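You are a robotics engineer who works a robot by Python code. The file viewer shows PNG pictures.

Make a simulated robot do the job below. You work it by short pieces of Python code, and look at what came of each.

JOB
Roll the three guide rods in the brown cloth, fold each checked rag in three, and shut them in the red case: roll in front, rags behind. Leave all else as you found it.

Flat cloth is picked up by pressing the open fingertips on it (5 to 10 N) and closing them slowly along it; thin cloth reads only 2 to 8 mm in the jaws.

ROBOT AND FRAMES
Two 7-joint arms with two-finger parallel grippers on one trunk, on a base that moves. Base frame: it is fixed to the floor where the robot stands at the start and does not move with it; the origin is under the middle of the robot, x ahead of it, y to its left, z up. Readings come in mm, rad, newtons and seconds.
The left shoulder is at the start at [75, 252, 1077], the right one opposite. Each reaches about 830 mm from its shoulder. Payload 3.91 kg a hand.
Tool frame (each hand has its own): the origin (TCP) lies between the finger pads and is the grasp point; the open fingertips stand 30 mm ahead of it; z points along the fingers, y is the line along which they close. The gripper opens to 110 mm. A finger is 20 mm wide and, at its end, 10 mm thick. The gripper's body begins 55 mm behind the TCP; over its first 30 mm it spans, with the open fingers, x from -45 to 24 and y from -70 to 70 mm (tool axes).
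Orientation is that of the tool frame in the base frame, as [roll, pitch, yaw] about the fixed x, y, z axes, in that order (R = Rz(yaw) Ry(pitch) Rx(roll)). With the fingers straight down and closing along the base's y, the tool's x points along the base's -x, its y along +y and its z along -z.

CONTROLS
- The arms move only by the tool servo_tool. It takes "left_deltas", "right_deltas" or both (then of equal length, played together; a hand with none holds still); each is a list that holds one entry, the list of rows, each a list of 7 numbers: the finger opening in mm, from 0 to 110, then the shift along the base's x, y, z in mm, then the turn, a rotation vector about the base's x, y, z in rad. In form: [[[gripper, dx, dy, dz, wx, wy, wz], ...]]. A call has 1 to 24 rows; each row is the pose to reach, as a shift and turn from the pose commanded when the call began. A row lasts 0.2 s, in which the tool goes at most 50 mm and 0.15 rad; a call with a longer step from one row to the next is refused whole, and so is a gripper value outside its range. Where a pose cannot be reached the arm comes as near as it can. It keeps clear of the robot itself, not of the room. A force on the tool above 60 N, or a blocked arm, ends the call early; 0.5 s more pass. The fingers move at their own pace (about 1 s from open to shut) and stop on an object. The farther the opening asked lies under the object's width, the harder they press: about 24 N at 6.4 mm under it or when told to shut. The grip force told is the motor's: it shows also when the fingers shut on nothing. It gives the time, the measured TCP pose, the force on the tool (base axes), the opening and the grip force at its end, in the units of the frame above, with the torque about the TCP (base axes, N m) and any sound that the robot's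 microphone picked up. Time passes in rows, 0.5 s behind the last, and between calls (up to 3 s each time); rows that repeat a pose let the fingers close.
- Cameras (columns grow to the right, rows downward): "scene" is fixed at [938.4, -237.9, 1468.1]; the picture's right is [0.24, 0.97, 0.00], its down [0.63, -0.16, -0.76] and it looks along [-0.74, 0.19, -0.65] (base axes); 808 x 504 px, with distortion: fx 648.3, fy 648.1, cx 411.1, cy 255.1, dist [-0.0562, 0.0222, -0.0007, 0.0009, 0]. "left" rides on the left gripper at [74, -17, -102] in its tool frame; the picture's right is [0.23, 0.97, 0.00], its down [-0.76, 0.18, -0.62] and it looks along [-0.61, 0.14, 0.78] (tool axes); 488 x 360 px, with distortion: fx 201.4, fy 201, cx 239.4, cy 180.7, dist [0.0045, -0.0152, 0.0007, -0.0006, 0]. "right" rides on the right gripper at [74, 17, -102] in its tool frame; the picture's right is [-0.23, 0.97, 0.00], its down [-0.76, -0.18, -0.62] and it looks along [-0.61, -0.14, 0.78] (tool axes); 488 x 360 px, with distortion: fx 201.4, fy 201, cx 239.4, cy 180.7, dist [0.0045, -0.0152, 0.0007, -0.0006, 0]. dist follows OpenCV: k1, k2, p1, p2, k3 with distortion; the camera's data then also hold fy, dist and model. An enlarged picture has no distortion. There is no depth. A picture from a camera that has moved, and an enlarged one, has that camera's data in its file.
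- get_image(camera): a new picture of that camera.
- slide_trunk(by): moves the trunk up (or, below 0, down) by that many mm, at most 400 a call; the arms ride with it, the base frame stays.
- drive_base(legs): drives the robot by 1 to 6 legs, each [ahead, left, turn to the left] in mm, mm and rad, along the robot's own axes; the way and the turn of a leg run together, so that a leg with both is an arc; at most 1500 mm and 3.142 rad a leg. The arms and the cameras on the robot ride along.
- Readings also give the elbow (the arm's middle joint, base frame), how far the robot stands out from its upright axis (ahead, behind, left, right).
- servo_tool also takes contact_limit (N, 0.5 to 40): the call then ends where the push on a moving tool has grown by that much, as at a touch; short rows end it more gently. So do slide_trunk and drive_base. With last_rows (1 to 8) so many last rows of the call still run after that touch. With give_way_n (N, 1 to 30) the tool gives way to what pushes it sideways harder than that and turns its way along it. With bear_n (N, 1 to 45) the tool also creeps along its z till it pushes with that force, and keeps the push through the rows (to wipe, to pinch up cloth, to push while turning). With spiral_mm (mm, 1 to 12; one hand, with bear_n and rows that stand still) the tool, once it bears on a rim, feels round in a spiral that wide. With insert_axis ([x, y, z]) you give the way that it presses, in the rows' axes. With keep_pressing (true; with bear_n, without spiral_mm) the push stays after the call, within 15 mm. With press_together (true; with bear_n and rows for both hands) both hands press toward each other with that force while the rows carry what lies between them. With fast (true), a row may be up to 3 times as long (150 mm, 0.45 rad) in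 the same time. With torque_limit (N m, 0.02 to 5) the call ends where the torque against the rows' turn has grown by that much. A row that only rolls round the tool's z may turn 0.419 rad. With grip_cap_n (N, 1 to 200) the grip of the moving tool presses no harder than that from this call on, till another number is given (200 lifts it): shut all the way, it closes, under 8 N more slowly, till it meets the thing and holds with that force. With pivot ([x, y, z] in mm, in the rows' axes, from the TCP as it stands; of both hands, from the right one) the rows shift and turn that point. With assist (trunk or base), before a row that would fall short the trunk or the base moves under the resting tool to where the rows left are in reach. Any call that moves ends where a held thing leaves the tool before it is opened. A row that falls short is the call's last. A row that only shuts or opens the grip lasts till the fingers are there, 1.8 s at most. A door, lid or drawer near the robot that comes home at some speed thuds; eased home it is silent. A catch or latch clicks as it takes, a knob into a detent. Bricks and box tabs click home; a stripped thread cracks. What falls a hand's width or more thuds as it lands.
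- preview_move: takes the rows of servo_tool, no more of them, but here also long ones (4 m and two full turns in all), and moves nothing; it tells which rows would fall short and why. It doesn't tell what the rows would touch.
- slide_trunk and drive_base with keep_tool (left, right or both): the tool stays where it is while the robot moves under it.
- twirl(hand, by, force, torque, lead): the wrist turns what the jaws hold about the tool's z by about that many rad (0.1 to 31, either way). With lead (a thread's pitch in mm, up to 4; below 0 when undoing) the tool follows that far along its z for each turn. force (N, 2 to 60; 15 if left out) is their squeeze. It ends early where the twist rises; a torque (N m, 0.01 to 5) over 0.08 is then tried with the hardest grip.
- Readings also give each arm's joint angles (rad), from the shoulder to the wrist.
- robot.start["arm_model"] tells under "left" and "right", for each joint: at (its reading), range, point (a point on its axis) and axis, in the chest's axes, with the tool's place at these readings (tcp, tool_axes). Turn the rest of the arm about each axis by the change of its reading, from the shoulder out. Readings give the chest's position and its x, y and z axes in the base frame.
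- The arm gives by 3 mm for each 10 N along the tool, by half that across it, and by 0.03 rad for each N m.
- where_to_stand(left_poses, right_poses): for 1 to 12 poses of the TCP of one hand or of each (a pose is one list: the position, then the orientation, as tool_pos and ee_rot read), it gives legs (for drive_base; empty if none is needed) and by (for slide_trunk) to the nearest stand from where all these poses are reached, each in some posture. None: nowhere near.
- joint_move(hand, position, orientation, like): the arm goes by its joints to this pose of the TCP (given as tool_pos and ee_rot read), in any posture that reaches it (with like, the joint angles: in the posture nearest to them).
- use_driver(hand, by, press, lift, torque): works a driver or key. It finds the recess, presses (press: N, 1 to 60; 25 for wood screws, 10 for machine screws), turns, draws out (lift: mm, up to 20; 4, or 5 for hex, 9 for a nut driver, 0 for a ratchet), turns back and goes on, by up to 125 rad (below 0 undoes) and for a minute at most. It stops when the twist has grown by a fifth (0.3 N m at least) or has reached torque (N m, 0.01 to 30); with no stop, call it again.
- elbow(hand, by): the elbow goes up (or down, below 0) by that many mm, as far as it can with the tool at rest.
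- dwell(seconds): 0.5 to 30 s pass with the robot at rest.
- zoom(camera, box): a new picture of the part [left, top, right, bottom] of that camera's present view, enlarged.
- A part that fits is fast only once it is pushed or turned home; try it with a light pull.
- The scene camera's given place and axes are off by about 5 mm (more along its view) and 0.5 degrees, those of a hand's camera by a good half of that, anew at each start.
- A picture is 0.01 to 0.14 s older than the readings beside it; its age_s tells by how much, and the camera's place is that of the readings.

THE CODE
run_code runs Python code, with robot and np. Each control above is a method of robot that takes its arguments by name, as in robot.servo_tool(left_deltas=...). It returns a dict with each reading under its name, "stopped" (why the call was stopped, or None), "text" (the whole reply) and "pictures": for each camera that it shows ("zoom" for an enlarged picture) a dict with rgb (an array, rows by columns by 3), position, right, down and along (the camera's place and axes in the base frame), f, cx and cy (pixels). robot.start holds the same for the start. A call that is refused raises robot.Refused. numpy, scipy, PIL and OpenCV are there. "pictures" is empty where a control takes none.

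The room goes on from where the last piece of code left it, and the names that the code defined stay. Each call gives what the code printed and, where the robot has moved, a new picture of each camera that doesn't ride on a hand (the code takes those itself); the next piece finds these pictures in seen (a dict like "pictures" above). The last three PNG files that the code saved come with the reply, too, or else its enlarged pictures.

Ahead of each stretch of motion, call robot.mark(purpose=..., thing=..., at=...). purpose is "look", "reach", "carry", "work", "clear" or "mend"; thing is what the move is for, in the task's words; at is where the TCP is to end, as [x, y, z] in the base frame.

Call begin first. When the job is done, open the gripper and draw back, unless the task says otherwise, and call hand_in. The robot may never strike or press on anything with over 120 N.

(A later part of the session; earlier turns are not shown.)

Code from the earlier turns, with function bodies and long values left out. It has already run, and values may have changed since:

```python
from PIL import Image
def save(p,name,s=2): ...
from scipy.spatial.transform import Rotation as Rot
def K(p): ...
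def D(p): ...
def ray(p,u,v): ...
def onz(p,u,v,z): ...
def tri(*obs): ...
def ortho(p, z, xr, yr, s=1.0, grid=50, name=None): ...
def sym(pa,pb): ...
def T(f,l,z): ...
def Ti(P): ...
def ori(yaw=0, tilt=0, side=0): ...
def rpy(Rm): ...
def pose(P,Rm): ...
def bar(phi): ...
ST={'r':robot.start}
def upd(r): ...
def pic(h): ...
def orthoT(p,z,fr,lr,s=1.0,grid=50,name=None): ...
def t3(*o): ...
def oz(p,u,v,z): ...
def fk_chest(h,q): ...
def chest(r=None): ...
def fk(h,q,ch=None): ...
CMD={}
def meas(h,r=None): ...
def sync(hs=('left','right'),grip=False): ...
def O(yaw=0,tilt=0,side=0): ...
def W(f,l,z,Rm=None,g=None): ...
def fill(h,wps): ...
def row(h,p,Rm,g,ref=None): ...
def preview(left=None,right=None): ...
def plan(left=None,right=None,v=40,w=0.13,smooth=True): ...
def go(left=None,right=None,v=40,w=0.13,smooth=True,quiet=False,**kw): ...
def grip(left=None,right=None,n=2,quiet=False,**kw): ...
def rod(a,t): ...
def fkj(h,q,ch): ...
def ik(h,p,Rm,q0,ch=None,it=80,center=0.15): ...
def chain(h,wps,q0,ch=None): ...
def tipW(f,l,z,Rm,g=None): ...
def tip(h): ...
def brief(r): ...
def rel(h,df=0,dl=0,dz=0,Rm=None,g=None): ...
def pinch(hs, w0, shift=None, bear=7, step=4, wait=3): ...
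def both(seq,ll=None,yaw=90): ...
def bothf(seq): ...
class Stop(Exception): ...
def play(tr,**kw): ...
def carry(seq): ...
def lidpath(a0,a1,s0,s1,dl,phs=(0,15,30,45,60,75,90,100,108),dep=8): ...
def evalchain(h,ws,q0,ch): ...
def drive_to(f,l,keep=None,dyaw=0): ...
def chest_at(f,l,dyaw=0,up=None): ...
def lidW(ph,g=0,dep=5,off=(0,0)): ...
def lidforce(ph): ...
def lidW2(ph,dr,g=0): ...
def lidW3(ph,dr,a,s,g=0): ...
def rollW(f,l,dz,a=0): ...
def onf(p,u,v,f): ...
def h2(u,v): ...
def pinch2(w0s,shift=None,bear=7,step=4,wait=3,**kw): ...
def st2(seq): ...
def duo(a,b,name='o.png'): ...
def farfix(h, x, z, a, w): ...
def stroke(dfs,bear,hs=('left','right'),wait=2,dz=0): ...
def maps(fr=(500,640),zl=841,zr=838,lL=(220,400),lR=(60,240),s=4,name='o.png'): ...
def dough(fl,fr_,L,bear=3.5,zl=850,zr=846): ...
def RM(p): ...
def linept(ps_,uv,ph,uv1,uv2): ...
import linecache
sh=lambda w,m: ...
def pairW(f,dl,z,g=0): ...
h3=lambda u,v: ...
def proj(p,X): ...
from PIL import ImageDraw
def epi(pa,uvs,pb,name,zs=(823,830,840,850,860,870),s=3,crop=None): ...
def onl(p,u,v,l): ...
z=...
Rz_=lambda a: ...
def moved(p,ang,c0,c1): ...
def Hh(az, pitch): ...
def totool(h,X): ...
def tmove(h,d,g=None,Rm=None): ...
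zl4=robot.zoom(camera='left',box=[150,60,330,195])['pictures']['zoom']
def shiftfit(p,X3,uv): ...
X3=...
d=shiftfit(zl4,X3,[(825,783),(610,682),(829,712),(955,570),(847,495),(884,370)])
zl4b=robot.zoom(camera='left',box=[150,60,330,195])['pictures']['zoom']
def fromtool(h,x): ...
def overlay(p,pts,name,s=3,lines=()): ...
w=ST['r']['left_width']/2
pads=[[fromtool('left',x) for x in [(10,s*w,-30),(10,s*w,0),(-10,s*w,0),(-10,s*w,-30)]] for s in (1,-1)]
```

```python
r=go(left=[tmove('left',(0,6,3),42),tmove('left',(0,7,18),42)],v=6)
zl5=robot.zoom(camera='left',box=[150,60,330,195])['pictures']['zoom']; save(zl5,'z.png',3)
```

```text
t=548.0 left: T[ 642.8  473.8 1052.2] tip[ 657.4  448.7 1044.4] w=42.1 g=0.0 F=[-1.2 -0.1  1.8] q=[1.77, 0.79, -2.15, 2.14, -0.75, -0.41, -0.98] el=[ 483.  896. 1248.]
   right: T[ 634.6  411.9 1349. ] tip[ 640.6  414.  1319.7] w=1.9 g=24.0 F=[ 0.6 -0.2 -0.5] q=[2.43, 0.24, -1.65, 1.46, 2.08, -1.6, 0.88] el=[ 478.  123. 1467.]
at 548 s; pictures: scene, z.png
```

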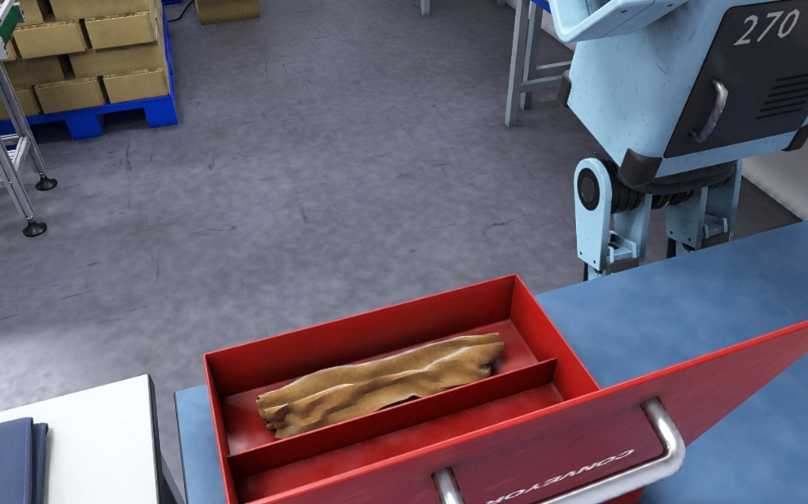

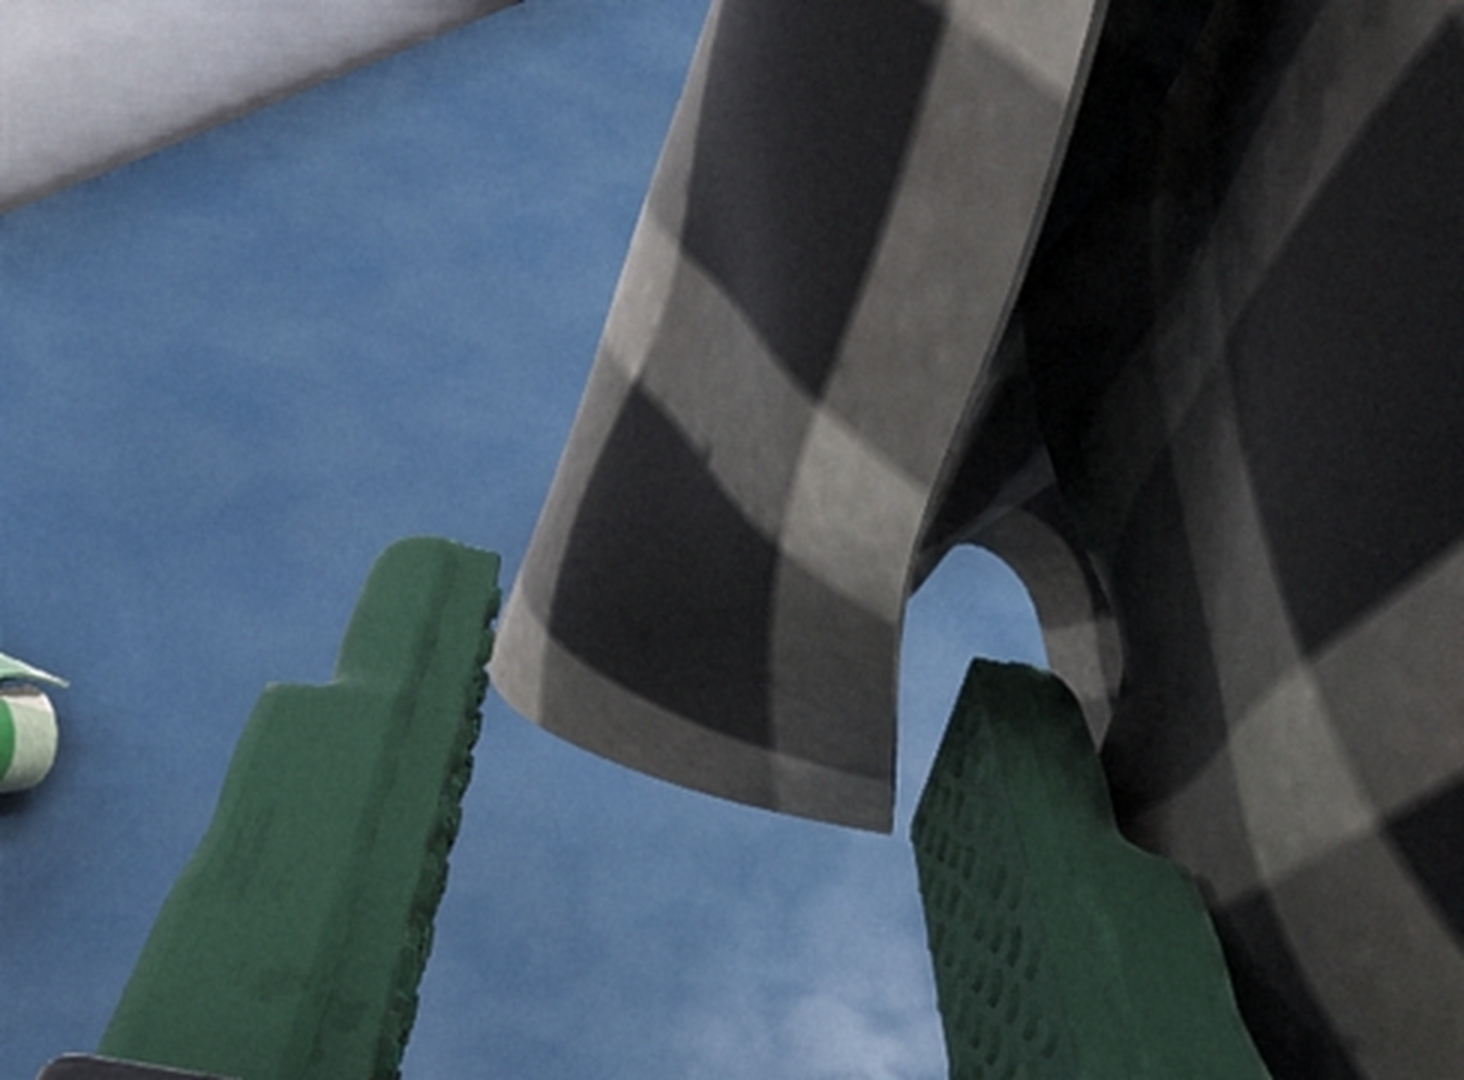

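```python
def pnp(p,X3,uv):
    X=np.array([T(*x) for x in X3]); c=X.mean(0)
    def res(v):
        Y=(Rot.from_rotvec(v[3:]).apply(X-c)+c+v[:3]); return np.r_[np.concatenate([np.array(proj(p,Ti(y)))-np.array(h3(*w)) for y,w in zip(Y,uv)]),3*v[3:5]]
    from scipy.optimize import least_squares
    s=least_squares(res,np.zeros(6)); v=s.x
    return [Ti(y) for y in Rot.from_rotvec(v[3:]).apply(X-c)+c+v[:3]],np.abs(s.fun).max(),v
X7=[(628,477.4,1046.3)]+X3
Y,e,v=pnp(zl5,X7,[(892,833),(778,810),(542,727),(772,752),(898,624),(780,540),(818,403)]); print(e,v)
for y in Y: print(totool('left',y))
```

```text
4.092231412388742 [ 10.2112951  -19.70259778  -4.52749004  -0.1087113   -0.05968288
   0.42967792]
[-5.5 17.  -8.6]
[-6.1  6.4 -4.9]
[ -8.  -17.2   4.7]
[ 3.   3.8 -9. ]
[ 24.1   8.2 -23.2]
[ 25.5  -1.8 -18. ]
[ 36.2  -2.3 -19.4]
at 548 s; pictures: none, as the robot has not moved
```

```python
tr={'left':[(tmove('left',d)[0],CMD['left'][1],float(w)) for d,w in [((3,0,1),33),((4,3,3),24),((4,7,4),15),((4,11,4),0),((4,12,4),0),((4,12,4),0)]]}
r=play(tr); brief(r)
zl6=robot.zoom(camera='left',box=[150,60,330,195])['pictures']['zoom']; save(zl6,'z.png',3)
```

```text
t=551.1 left: T[ 634.4  464.  1055.1] tip[ 648.8  438.9 1047.3] w=11.6 g=24.0 F=[-0.7  0.3  2. ] q=[1.78, 0.76, -2.17, 2.17, -0.7, -0.46, -1.01] el=[ 489.  888. 1253.]
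   right: T[ 634.3  412.1 1349.2] tip[ 640.3  414.1 1319.9] w=1.9 g=23.9 F=[ 0.1 -0.2 -0.7] q=[2.43, 0.24, -1.65, 1.46, 2.08, -1.6, 0.88] el=[ 478.  123. 1467.]
at 551 s; pictures: scene, z.png
```

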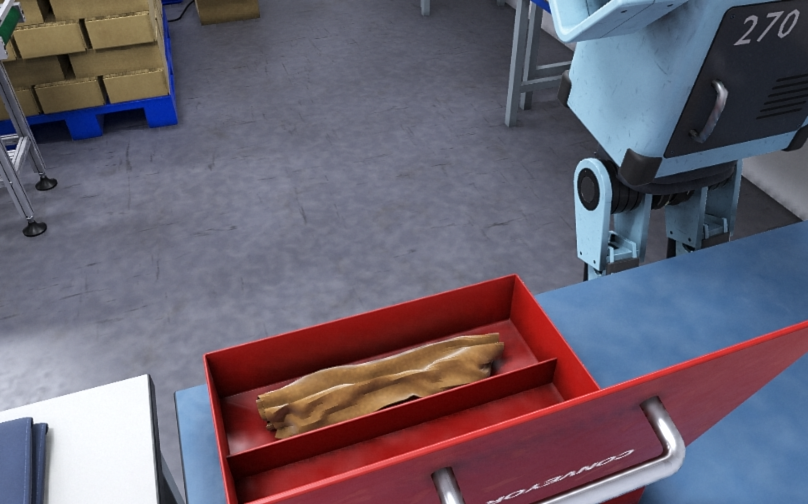

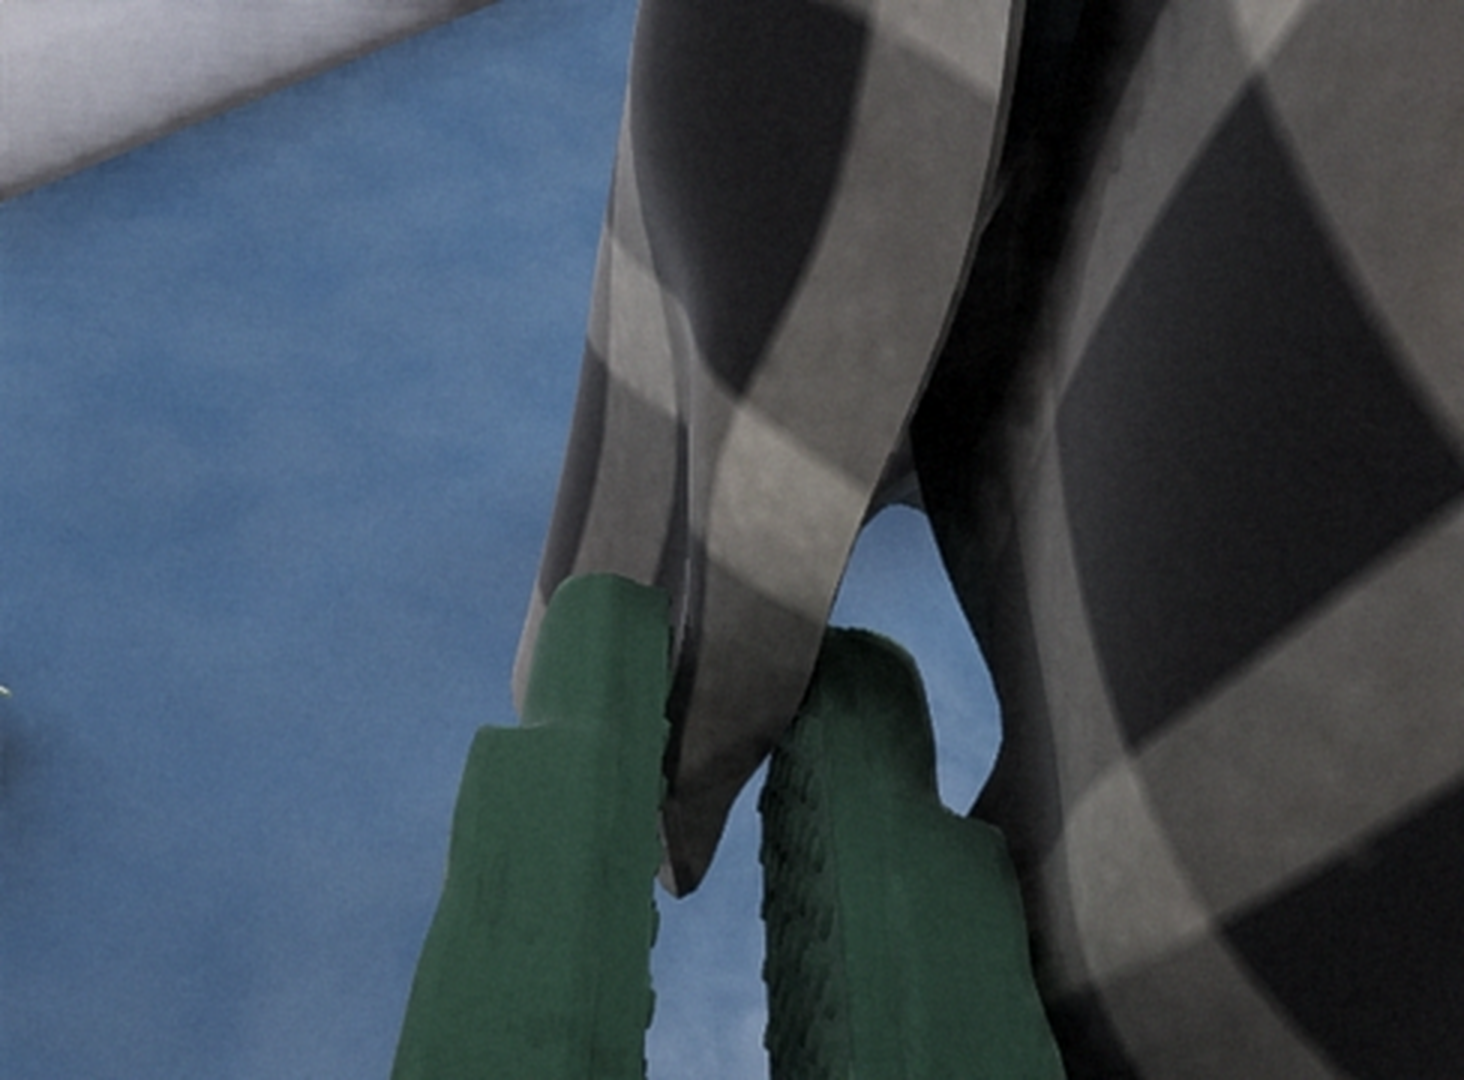

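```python
r=grip(left=3.6,n=1)
zl6=robot.zoom(camera='left',box=[150,60,330,195])['pictures']['zoom']; save(zl6,'z.png',2)
```

```text
t=552.1 left: T[ 634.4  464.  1055.2] tip[ 648.8  438.9 1047.4] w=11.6 g=23.8 F=[-0.9  0.3  2. ] q=[1.78, 0.76, -2.17, 2.17, -0.7, -0.46, -1.01] el=[ 489.  888. 1253.]
   right: T[ 634.3  412.1 1349.2] tip[ 640.3  414.1 1319.9] w=1.9 g=23.6 F=[ 0.1 -0.3 -0.5] q=[2.43, 0.24, -1.65, 1.46, 2.08, -1.6, 0.88] el=[ 478.  123. 1467.]
at 552 s; pictures: scene, z.png
```

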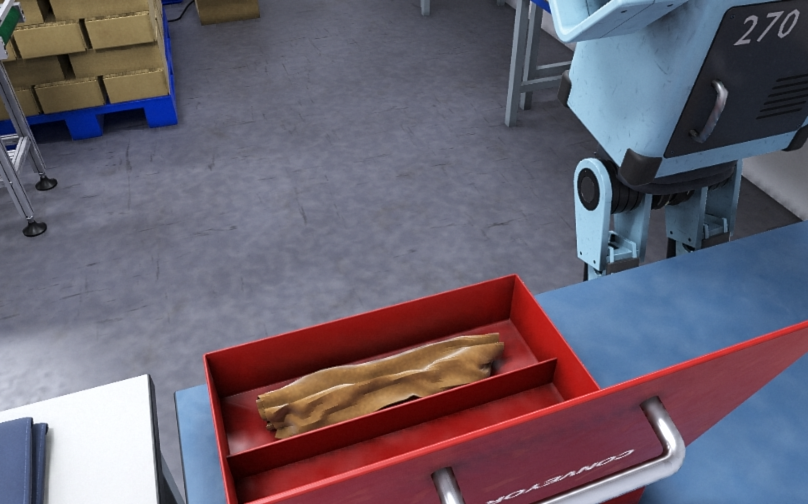

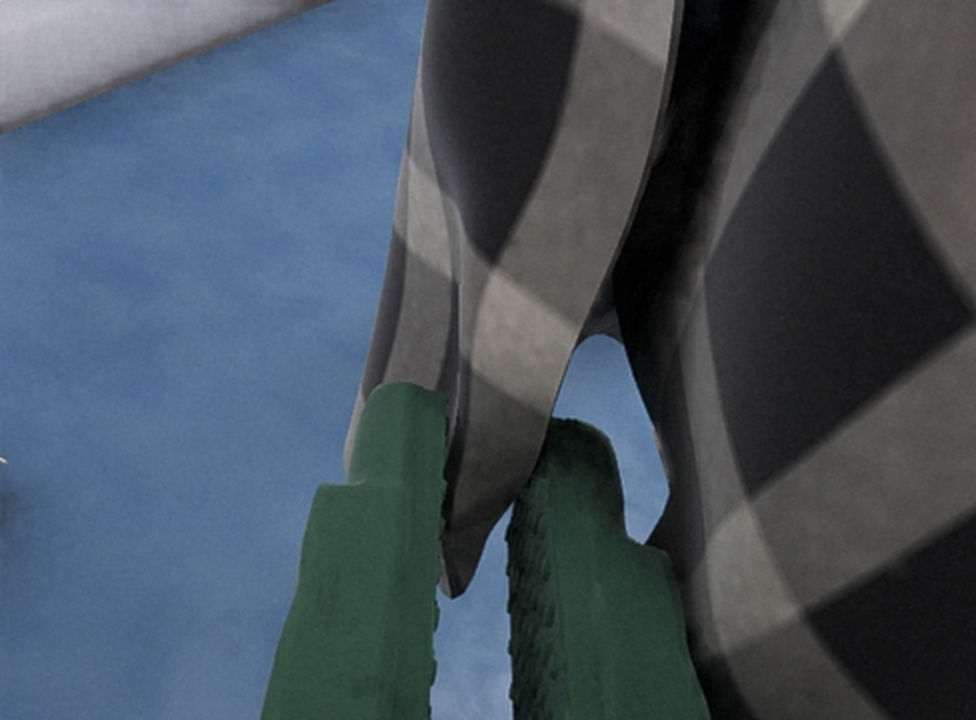

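```python
CMD['left']=(CMD['left'][0],CMD['left'][1],0.0)
wr=[tipW(645,360,1324,O(70,0,25),0),tipW(655,310,1310,O(90,0,40),0),tipW(670,292,1262,O(90,0,48),0)]
wl=[tipW(650,490,1098,Hh(-80,32),0),tipW(660,537,1180,O(90,0,-35),0),tipW(670,556,1262,O(90,0,-20),0)]
wr2=[tipW(750,292,1230,O(90,15,45),0),tipW(600,292,1080,O(90,0,38),0),tipW(430,292,930,O(90,0,30),0),tipW(590,292,835,O(90,0,25),0)]
wl2=[tipW(750,556,1230,O(90,15,-20),0),tipW(600,556,1080,O(90,0,-10),0),tipW(430,556,930,O(90,0,-5),0),tipW(590,556,835,O(90,0,0),0)]
chain('right',wr+wr2,ST['r']['right_joint angles']); chain('left',wl+wl2,ST['r']['left_joint angles'])
preview(left=wl+wl2,right=wr+wr2)
```

```text
[ 645.  347. 1351.] [ 2.18  0.52 -1.4   1.51  2.16 -1.58 -0.08] err 0 margin 0.43 [ 495.   32. 1392.]
   [ 655.  291. 1333.] [ 1.92  0.74 -1.15  1.62  2.14 -1.5  -0.51] err 0 margin 0.50 [ 482.  -30. 1317.]
   [ 670.  270. 1282.] [ 1.66  0.81 -1.    1.68  2.1  -1.42 -0.61] err 0 margin 0.58 [ 472.  -51. 1254.]
   [ 742.  272. 1250.] [ 1.62  0.76 -1.04  1.62  1.81 -1.27 -0.62] err 0 margin 0.74 [ 483.  -38. 1243.]
   [ 600.  274. 1104.] [ 1.34  0.98 -1.11  2.09  1.79 -1.22 -0.55] err 0 margin 0.43 [ 422.  -87. 1188.]
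   [430. 277. 956.] [ 0.87  1.12 -1.27  2.51  1.09 -1.08 -0.24] err 21 margin 0.00 [ 342. -114. 1132.]
   [590. 279. 862.] [ 0.97  0.81 -1.3   1.88  1.25 -1.08 -0.62] err 0 margin 0.63 [ 412.  -48. 1088.]
   [ 646.  515. 1114.] [ 1.38  0.93 -1.28  2.02 -1.32  0.73 -0.51] err 0 margin 0.49 [ 443.  927. 1188.]
   [ 660.  554. 1205.] [ 1.81  0.82 -1.36  1.8  -1.13  1.3  -0.56] err 0 margin 0.71 [ 478.  900. 1281.]
   [ 670.  566. 1290.] [ 2.2   0.66 -1.61  1.58 -0.99  1.53 -0.58] err 0 margin 0.48 [ 480.  858. 1383.]
   [ 742.  566. 1257.] [ 2.06  0.65 -1.53  1.55 -1.32  1.38 -0.57] err 0 margin 0.62 [ 498.  853. 1348.]
   [ 600.  561. 1110.] [ 1.9   0.75 -1.64  2.05 -1.39  1.39 -0.27] err 0 margin 0.46 [ 490.  883. 1298.]
   [430. 559. 960.] [ 1.49  0.73 -1.81  2.51 -2.02  1.41  0.29] err 11 margin 0.00 [ 489.  876. 1185.]
   [590. 556. 865.] [ 1.38  0.59 -1.76  1.86 -1.97  1.3  -0.2 ] err 0 margin 0.65 [ 503.  837. 1149.]
left hand would fall short: row 6 (row 6: joint 4 at its end (1 is at the shoulder); short by 18.0 mm and 0.0 rad; another posture of the arm reaches the last pose; with assist the robot looks for a place from which the rows are in reach)
right hand would fall short: row 6 (row 6: joint 4 at its end (1 is at the shoulder); short by 32.0 mm and 0.017 rad; another posture of the arm reaches the last pose; with assist the robot looks for a place from which the rows are in reach)
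at 553 s; pictures: scene
```

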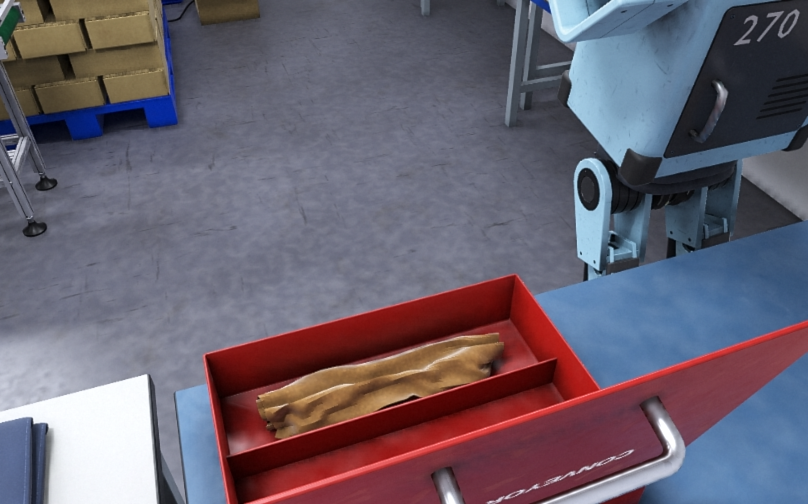

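```python
robot.mark(purpose='work',thing='black checked rag (spread between both hands)',at=T(670,556,1290).tolist())
r=go(left=wl,right=wr,v=24,w=0.11)
pl=pic('left'); pr=pic('right'); save(pl,'l.png',2); save(pr,'r.png',3)
```

```text
t=556.9 left: T[ 669.5  565.7 1290.5] tip[ 669.5  555.3 1262.3] w=3.0 g=4.1 F=[-0.8 -0.   0.8] q=[2.57, 0.57, -2.15, 1.58, -0.64, 1.29, -0.82] el=[ 439.  836. 1461.]
   right: T[ 670.2  268.5 1281.6] tip[ 670.2  290.8 1261.6] w=1.9 g=24.0 F=[ 0.1 -0.4  0. ] q=[1.83, 0.87, -1.24, 1.68, 2.23, -1.32, -0.7] el=[ 459.  -63. 1287.]
at 557 s; pictures: scene, l.png, r.png
```

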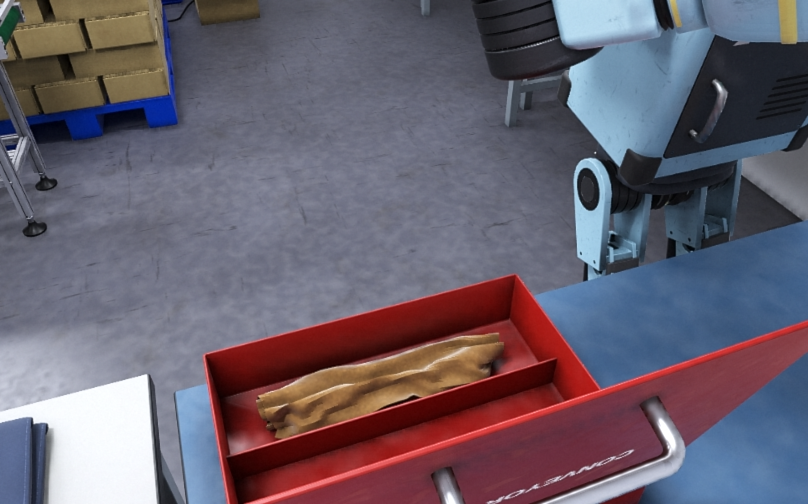

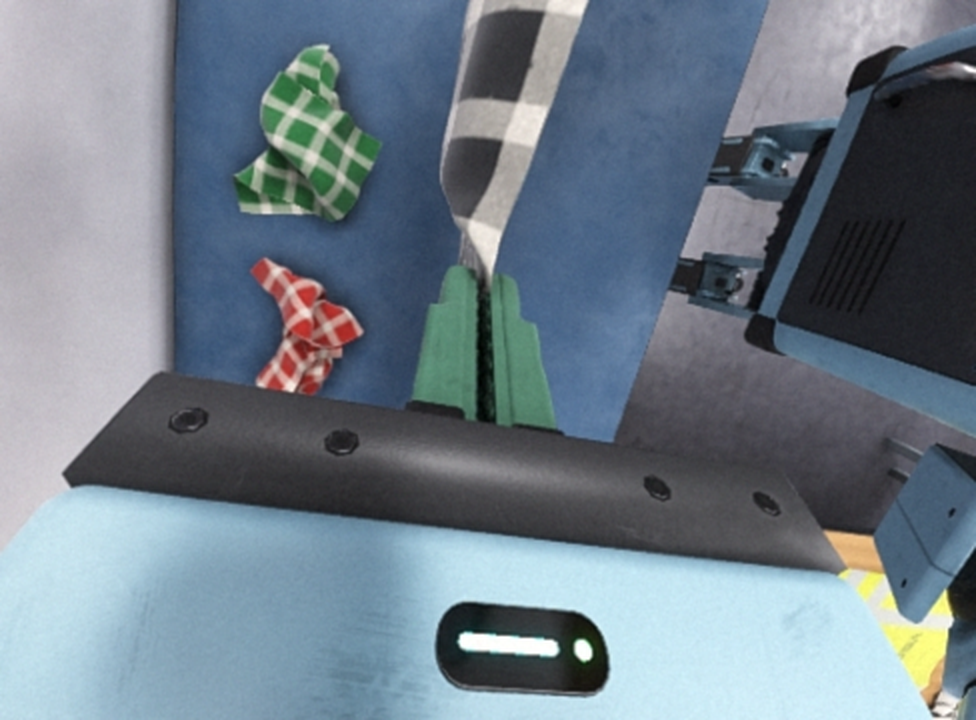

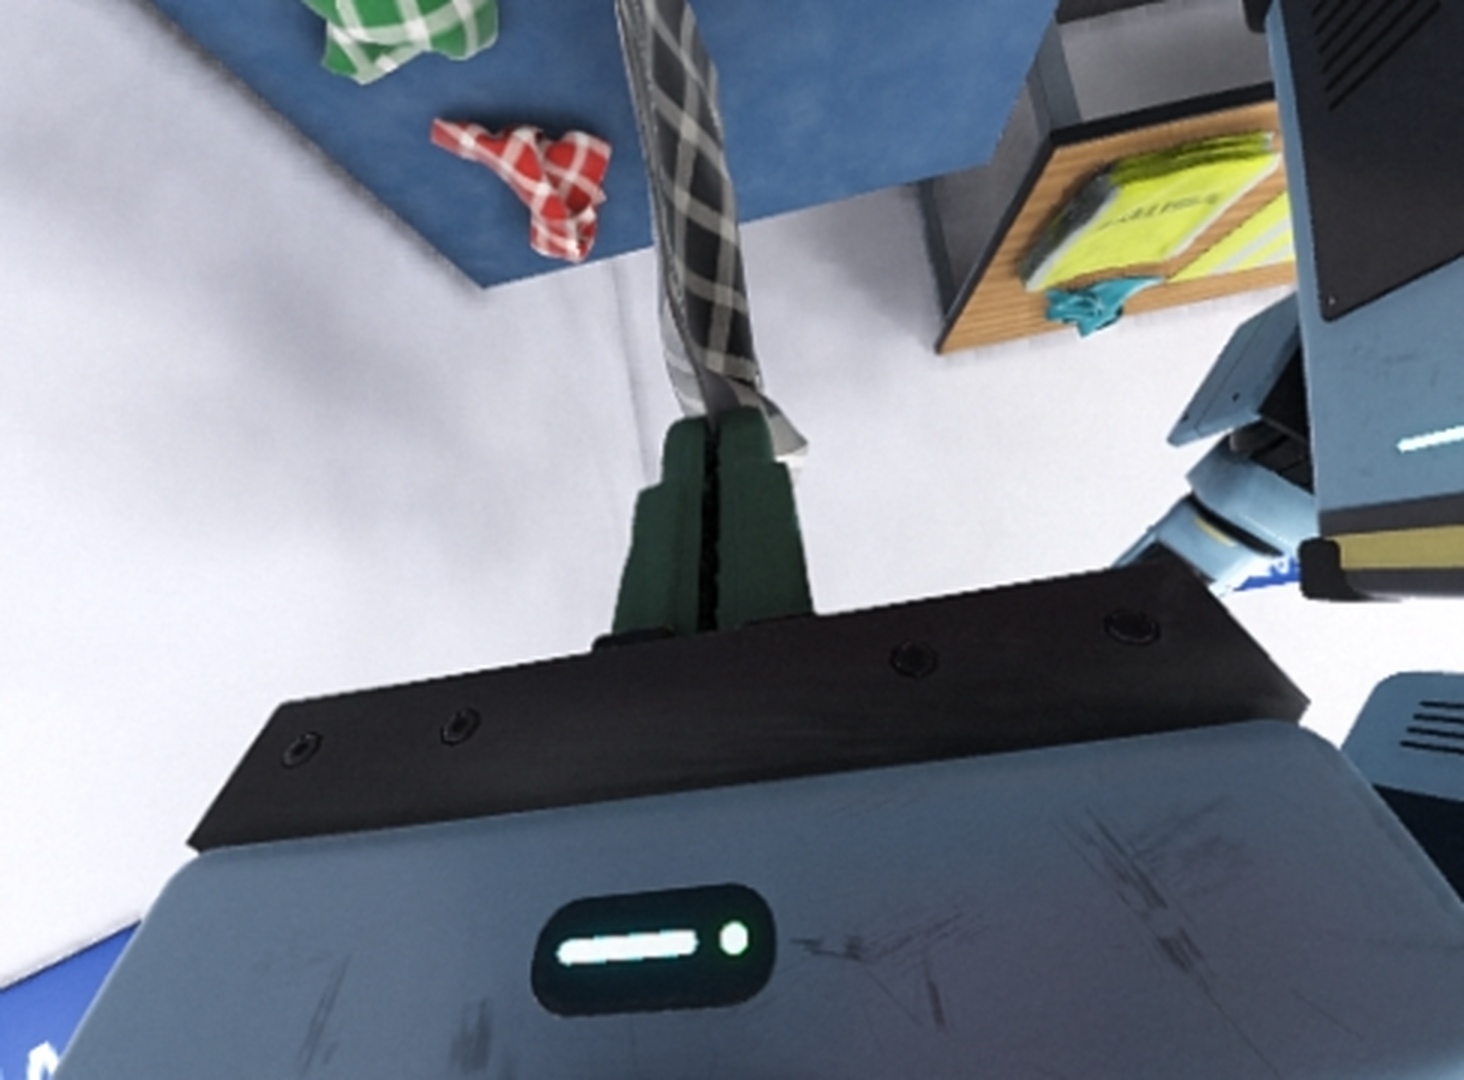

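```python
robot.mark(purpose='work',thing='black checked rag (lay flat)',at=T(465,556,975).tolist())
path=[(715,1245,8,46,-18),(748,1220,10,45,-17),(735,1192,8,44,-16),(600,1065,0,38,-10),(455,950,-18,32,-5)]
wr=[tipW(f,291,z,O(90,t,sr),0) for f,z,t,sr,sl in path]; wl=[tipW(f,557,z+2,O(90,t,sl),0) for f,z,t,sr,sl in path]
preview(left=wl,right=wr)
r=go(left=wl,right=wr,v=[12,9,10,22,22])
pl=pic('left'); pr=pic('right'); save(pl,'l.png',3); save(pr,'r.png',3)
```

```text
every row is in reach
t=564.5 left: T[464.7 559.2 980.7] tip[455.4 556.8 952.3] w=3.0 g=4.3 F=[-0.7  0.3  1.2] q=[2.0, 0.59, -2.2, 2.27, -1.34, 0.99, -0.13] el=[ 514.  843. 1314.]
   right: T[465.  275.3 974.1] tip[455.7 290.5 950. ] w=1.9 g=24.2 F=[ 0.   0.  -0.4] q=[1.41, 1.05, -1.66, 2.28, 1.76, -1.02, -0.6] el=[ 406.  -99. 1190.]
at 565 s; pictures: scene, l.png, r.png
```

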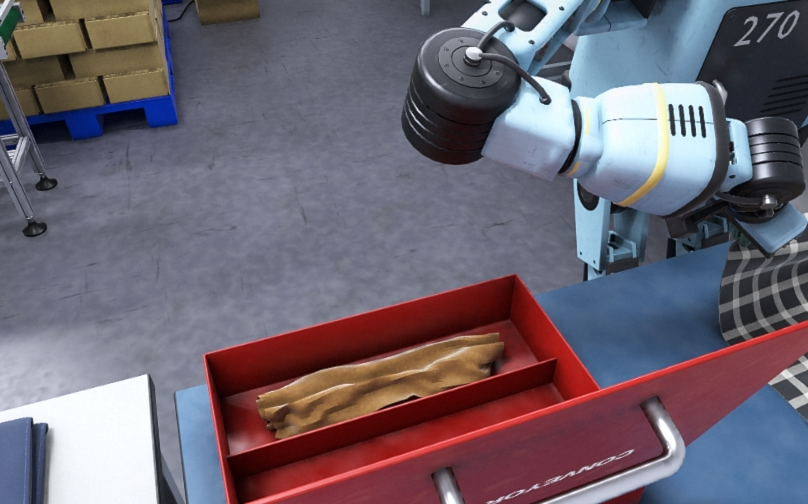

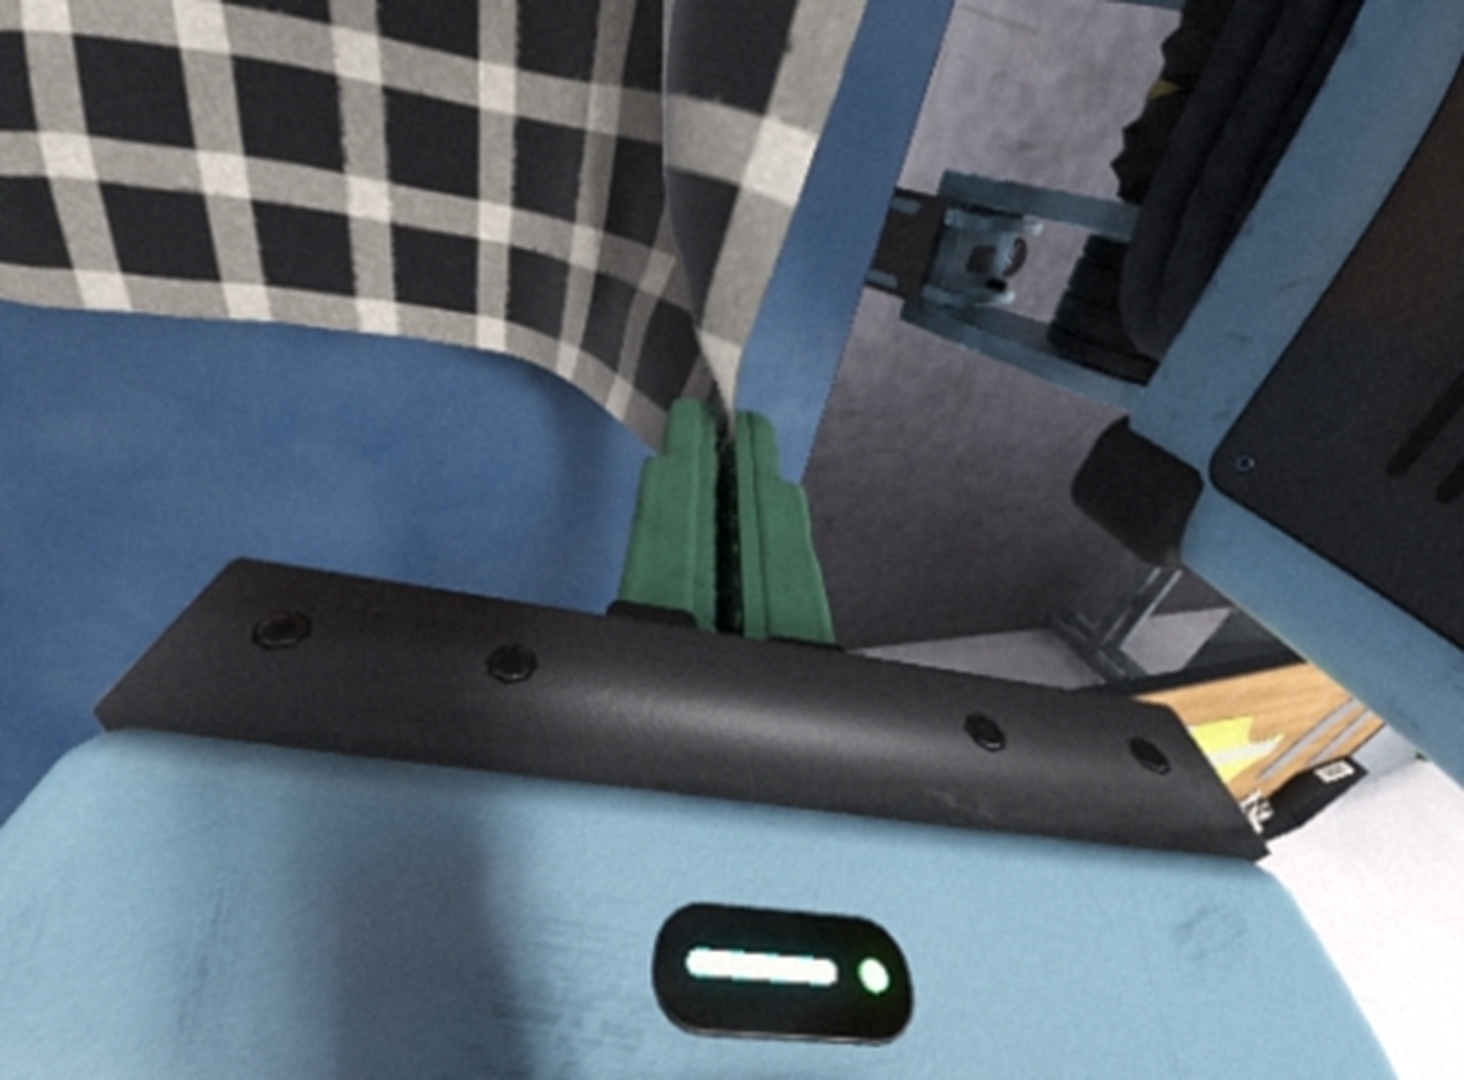

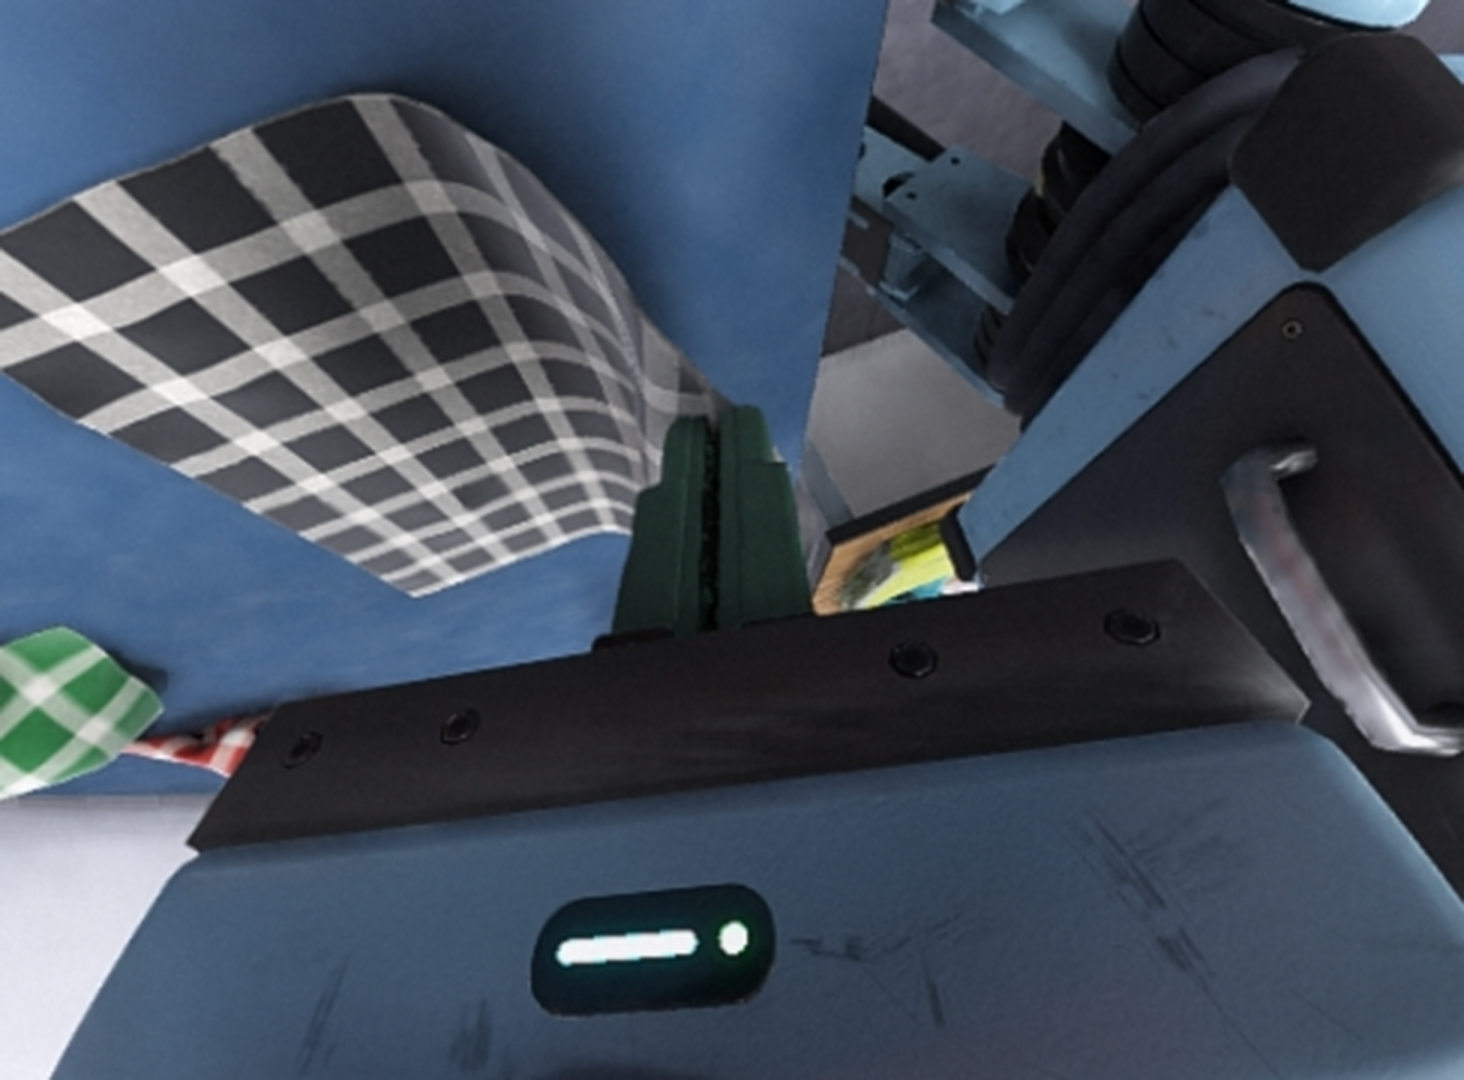

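```python
ps=pic('scene')
a=orthoT(pr,823.5,(420,780),(230,620),2,grid=20); b=orthoT(pl,827,(420,780),(420,620),2,grid=20); c=orthoT(ps,824,(420,780),(200,380),2,grid=20)
Image.fromarray(np.hstack([b,a,c])).save('o.png')
z=robot.zoom(camera='scene',box=[690,230,808,440])['pictures']['zoom']; save(z,'z.png',2); zsA=z
```

```text
Traceback (most recent call last):
  File "code209", line 3, in <module>
    a=orthoT(pr,823.5,(420,780),(230,620),2,grid=20); b=orthoT(pl,827,(420,780),(420,620),2,grid=20); c=orthoT(ps,824,(420,780),(200,380),2,grid=20)
  File "code7", line 14, in orthoT
    return ortho(q,z,fr,lr,s,grid,name)
  File "code2", line 30, in ortho
    uv=proj(p,np.stack([X.ravel(),Y.ravel(),np.full(X.size,z)],1)).astype(np.float32)
       ~~~~^^^^^^^^^^^^^^^^^^^^^^^^^^^^^^^^^^^^^^^^^^^^^^^^^^^^^^^
  File "code182", line 3, in proj
    d=T(*X)-np.array(p['position']); x=d@np.array(p['right']); y=d@np.array(p['down']); z=d@np.array(p['along'])
      ~^^^^
TypeError: T() takes 3 positional arguments but 561600 were given
at 565 s; pictures: none, as the robot has not moved
```

```python
src=''.join(linecache.getlines('code2')); i=src.index('def proj'); j=src.index('\ndef ',i+5); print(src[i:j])
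exec(src[i:j],globals())
def projT(p,X): return tuple(proj(p,np.array([T(*X)]))[0])
def epi(pa,uvs,pb,name,zs=(823,830,840,850,860,870),s=3,crop=None):
    im=Image.fromarray(pb['rgb'].astype(np.uint8)); im=im.resize((im.width*s,im.height*s),Image.LANCZOS); d=ImageDraw.Draw(im)
    cols=['red','yellow','lime','cyan','magenta','orange']
    for i,uv in enumerate(uvs):
        for z in zs:
            u,v=projT(pb,oz(pa,*uv,z)); u=(u+0.5)*s; v=(v+0.5)*s
            d.ellipse([u-2,v-2,u+2,v+2],fill=cols[i%6]); d.text((u+3,v-3),str(z),fill=cols[i%6])
    if crop: im=im.crop(crop); im=im.resize((im.width*3,im.height*3),Image.LANCZOS)
    im.save(name)
def overlay(p,pts,name,s=3,lines=()):
    im=Image.fromarray(p['rgb'].astype(np.uint8)); im=im.resize((im.width*s,im.height*s),Image.LANCZOS); d=ImageDraw.Draw(im)
    P=lambda X: tuple((c+0.5)*s for c in projT(p,X))
    for X,lab in pts:
        u,v=P(X); d.ellipse([u-3,v-3,u+3,v+3],fill='red'); d.text((u+5,v-4),lab,fill='yellow')
    for ln in lines: d.line([P(X) for X in ln],fill='cyan',width=1)
    im.save(name)
def pnp(p,X3,uv):
    X=np.array([T(*x) for x in X3]); c=X.mean(0)
    def res(v):
        Y=(Rot.from_rotvec(v[3:]).apply(X-c)+c+v[:3]); return np.r_[np.concatenate([np.array(projT(p,Ti(y)))-np.array(h3(*w)) for y,w in zip(Y,uv)]),3*v[3:5]]
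    from scipy.optimize import least_squares
    s=least_squares(res,np.zeros(6)); v=s.x
    return [Ti(y) for y in Rot.from_rotvec(v[3:]).apply(X-c)+c+v[:3]],np.abs(s.fun).max(),v
a=orthoT(pr,823.5,(420,780),(230,620),2,grid=20); b=orthoT(pl,827,(420,780),(420,620),2,grid=20); c=orthoT(ps,824,(420,780),(200,380),2,grid=20)
Image.fromarray(np.hstack([b,a,c])).save('o.png')
z=robot.zoom(camera='scene',box=[690,230,808,440])['pictures']['zoom']; save(z,'z.png',2); zsA=z
```

```text
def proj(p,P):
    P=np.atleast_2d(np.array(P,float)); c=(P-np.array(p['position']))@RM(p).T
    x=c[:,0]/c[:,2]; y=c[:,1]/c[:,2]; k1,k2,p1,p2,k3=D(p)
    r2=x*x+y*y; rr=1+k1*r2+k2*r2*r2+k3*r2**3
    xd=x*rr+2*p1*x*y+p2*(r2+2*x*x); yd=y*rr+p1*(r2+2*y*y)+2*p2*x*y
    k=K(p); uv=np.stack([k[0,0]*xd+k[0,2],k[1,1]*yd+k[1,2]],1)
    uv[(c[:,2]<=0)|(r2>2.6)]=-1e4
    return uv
at 565 s; pictures: o.png, z.png
```

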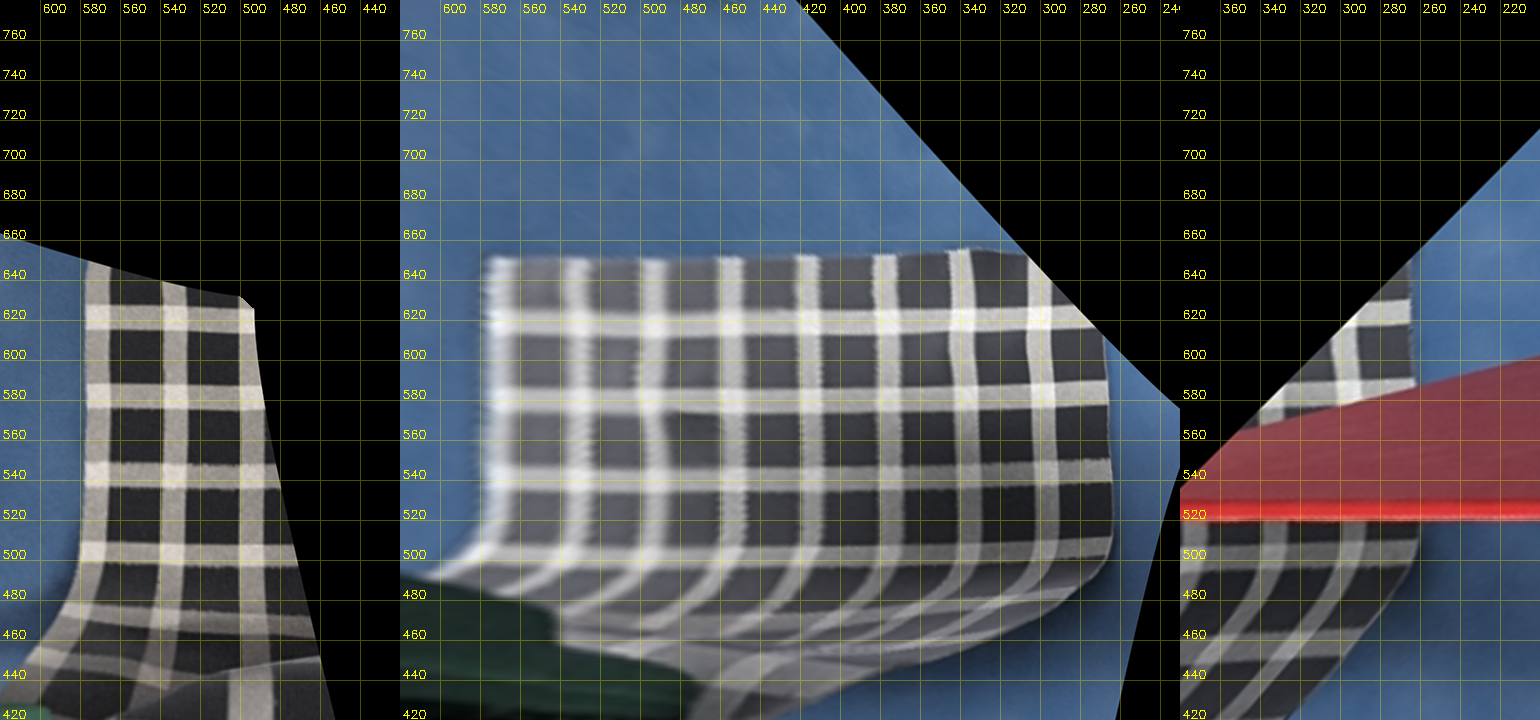

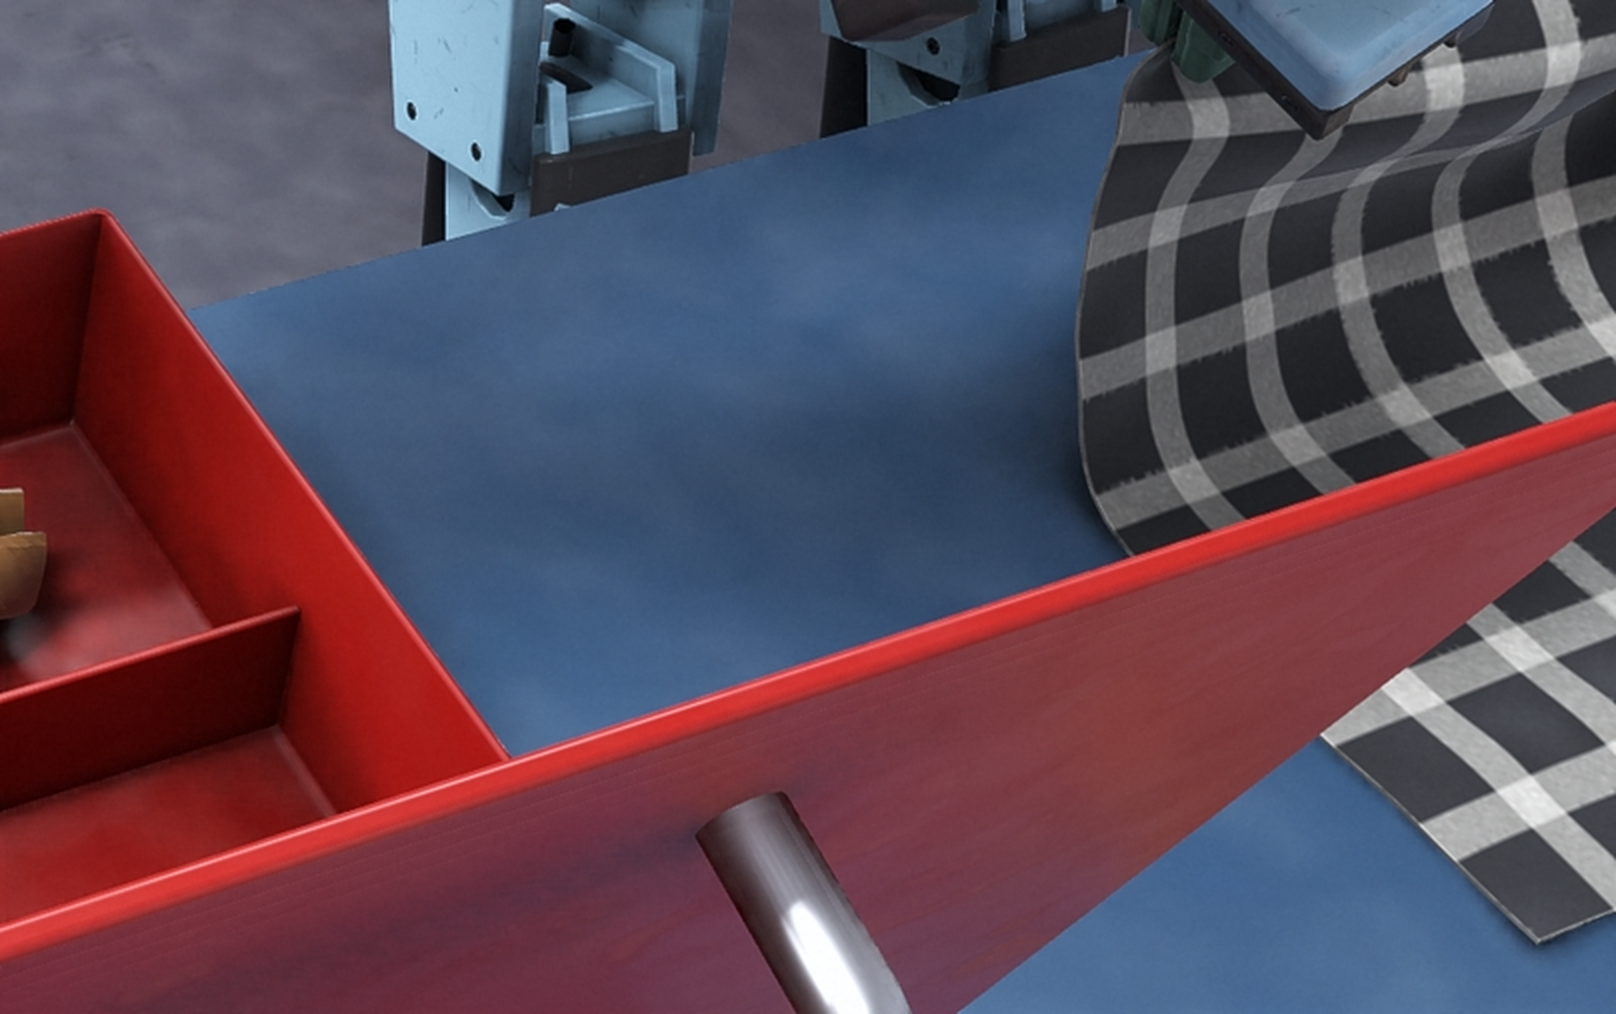

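```python
robot.mark(purpose='work',thing='black checked rag (first fold)',at=T(545,559,868).tolist())
path=[(450,918,-20,30,-4,289,557.5),(468,886,-28,28,-3,287,558),(499,863,-39,26,-2,286,559),(524,847,-45,24,0,285,559)]
wr=[tipW(f,lr,z,O(90,t,sr),0) for f,z,t,sr,sl,lr,ll in path]; wl=[tipW(f,ll,z+1,O(90,t,sl),0) for f,z,t,sr,sl,lr,ll in path]
for w in wr[-1:]: print('cam',Ti(w[0]+w[1]@np.array([74,17,-102.])), 'body',min(Ti(w[0]+w[1]@np.array([x,y,-55.]))[2] for x in(-45,24) for y in(-70,70)))
preview(left=wl,right=wr)
r=go(left=wl,right=wr,v=12,w=0.06)
pl=pic('left'); pr=pic('right'); ps=pic('scene'); duo(pl,pr,'d.png')
a=orthoT(pr,823.5,(400,700),(230,620),2,grid=20); b=orthoT(pl,827,(400,700),(420,620),2,grid=20); c=orthoT(ps,824,(400,700),(200,380),2,grid=20)
Image.fromarray(np.hstack([b,a,c])).save('o.png')
```

```text
cam [605.31727984 174.5443066  913.15164243] body 846.9279333864995
every row is in reach
t=567.8 left: T[545.1 558.6 869.1] tip[523.9 558.7 847.9] w=3.0 g=4.1 F=[-1.  -0.2  0.7] q=[1.58, 0.34, -2.15, 1.4, -0.92, 1.39, -0.75] el=[ 546.  765. 1189.]
   right: T[545.5 276.4 866.4] tip[524.3 284.9 847. ] w=1.9 g=24.0 F=[ 0.1  0.6 -0.2] q=[1.29, 0.57, -1.72, 1.41, 2.08, -1.48, -1.05] el=[ 491.   18. 1124.]
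at 568 s; pictures: scene, d.png, o.png
```

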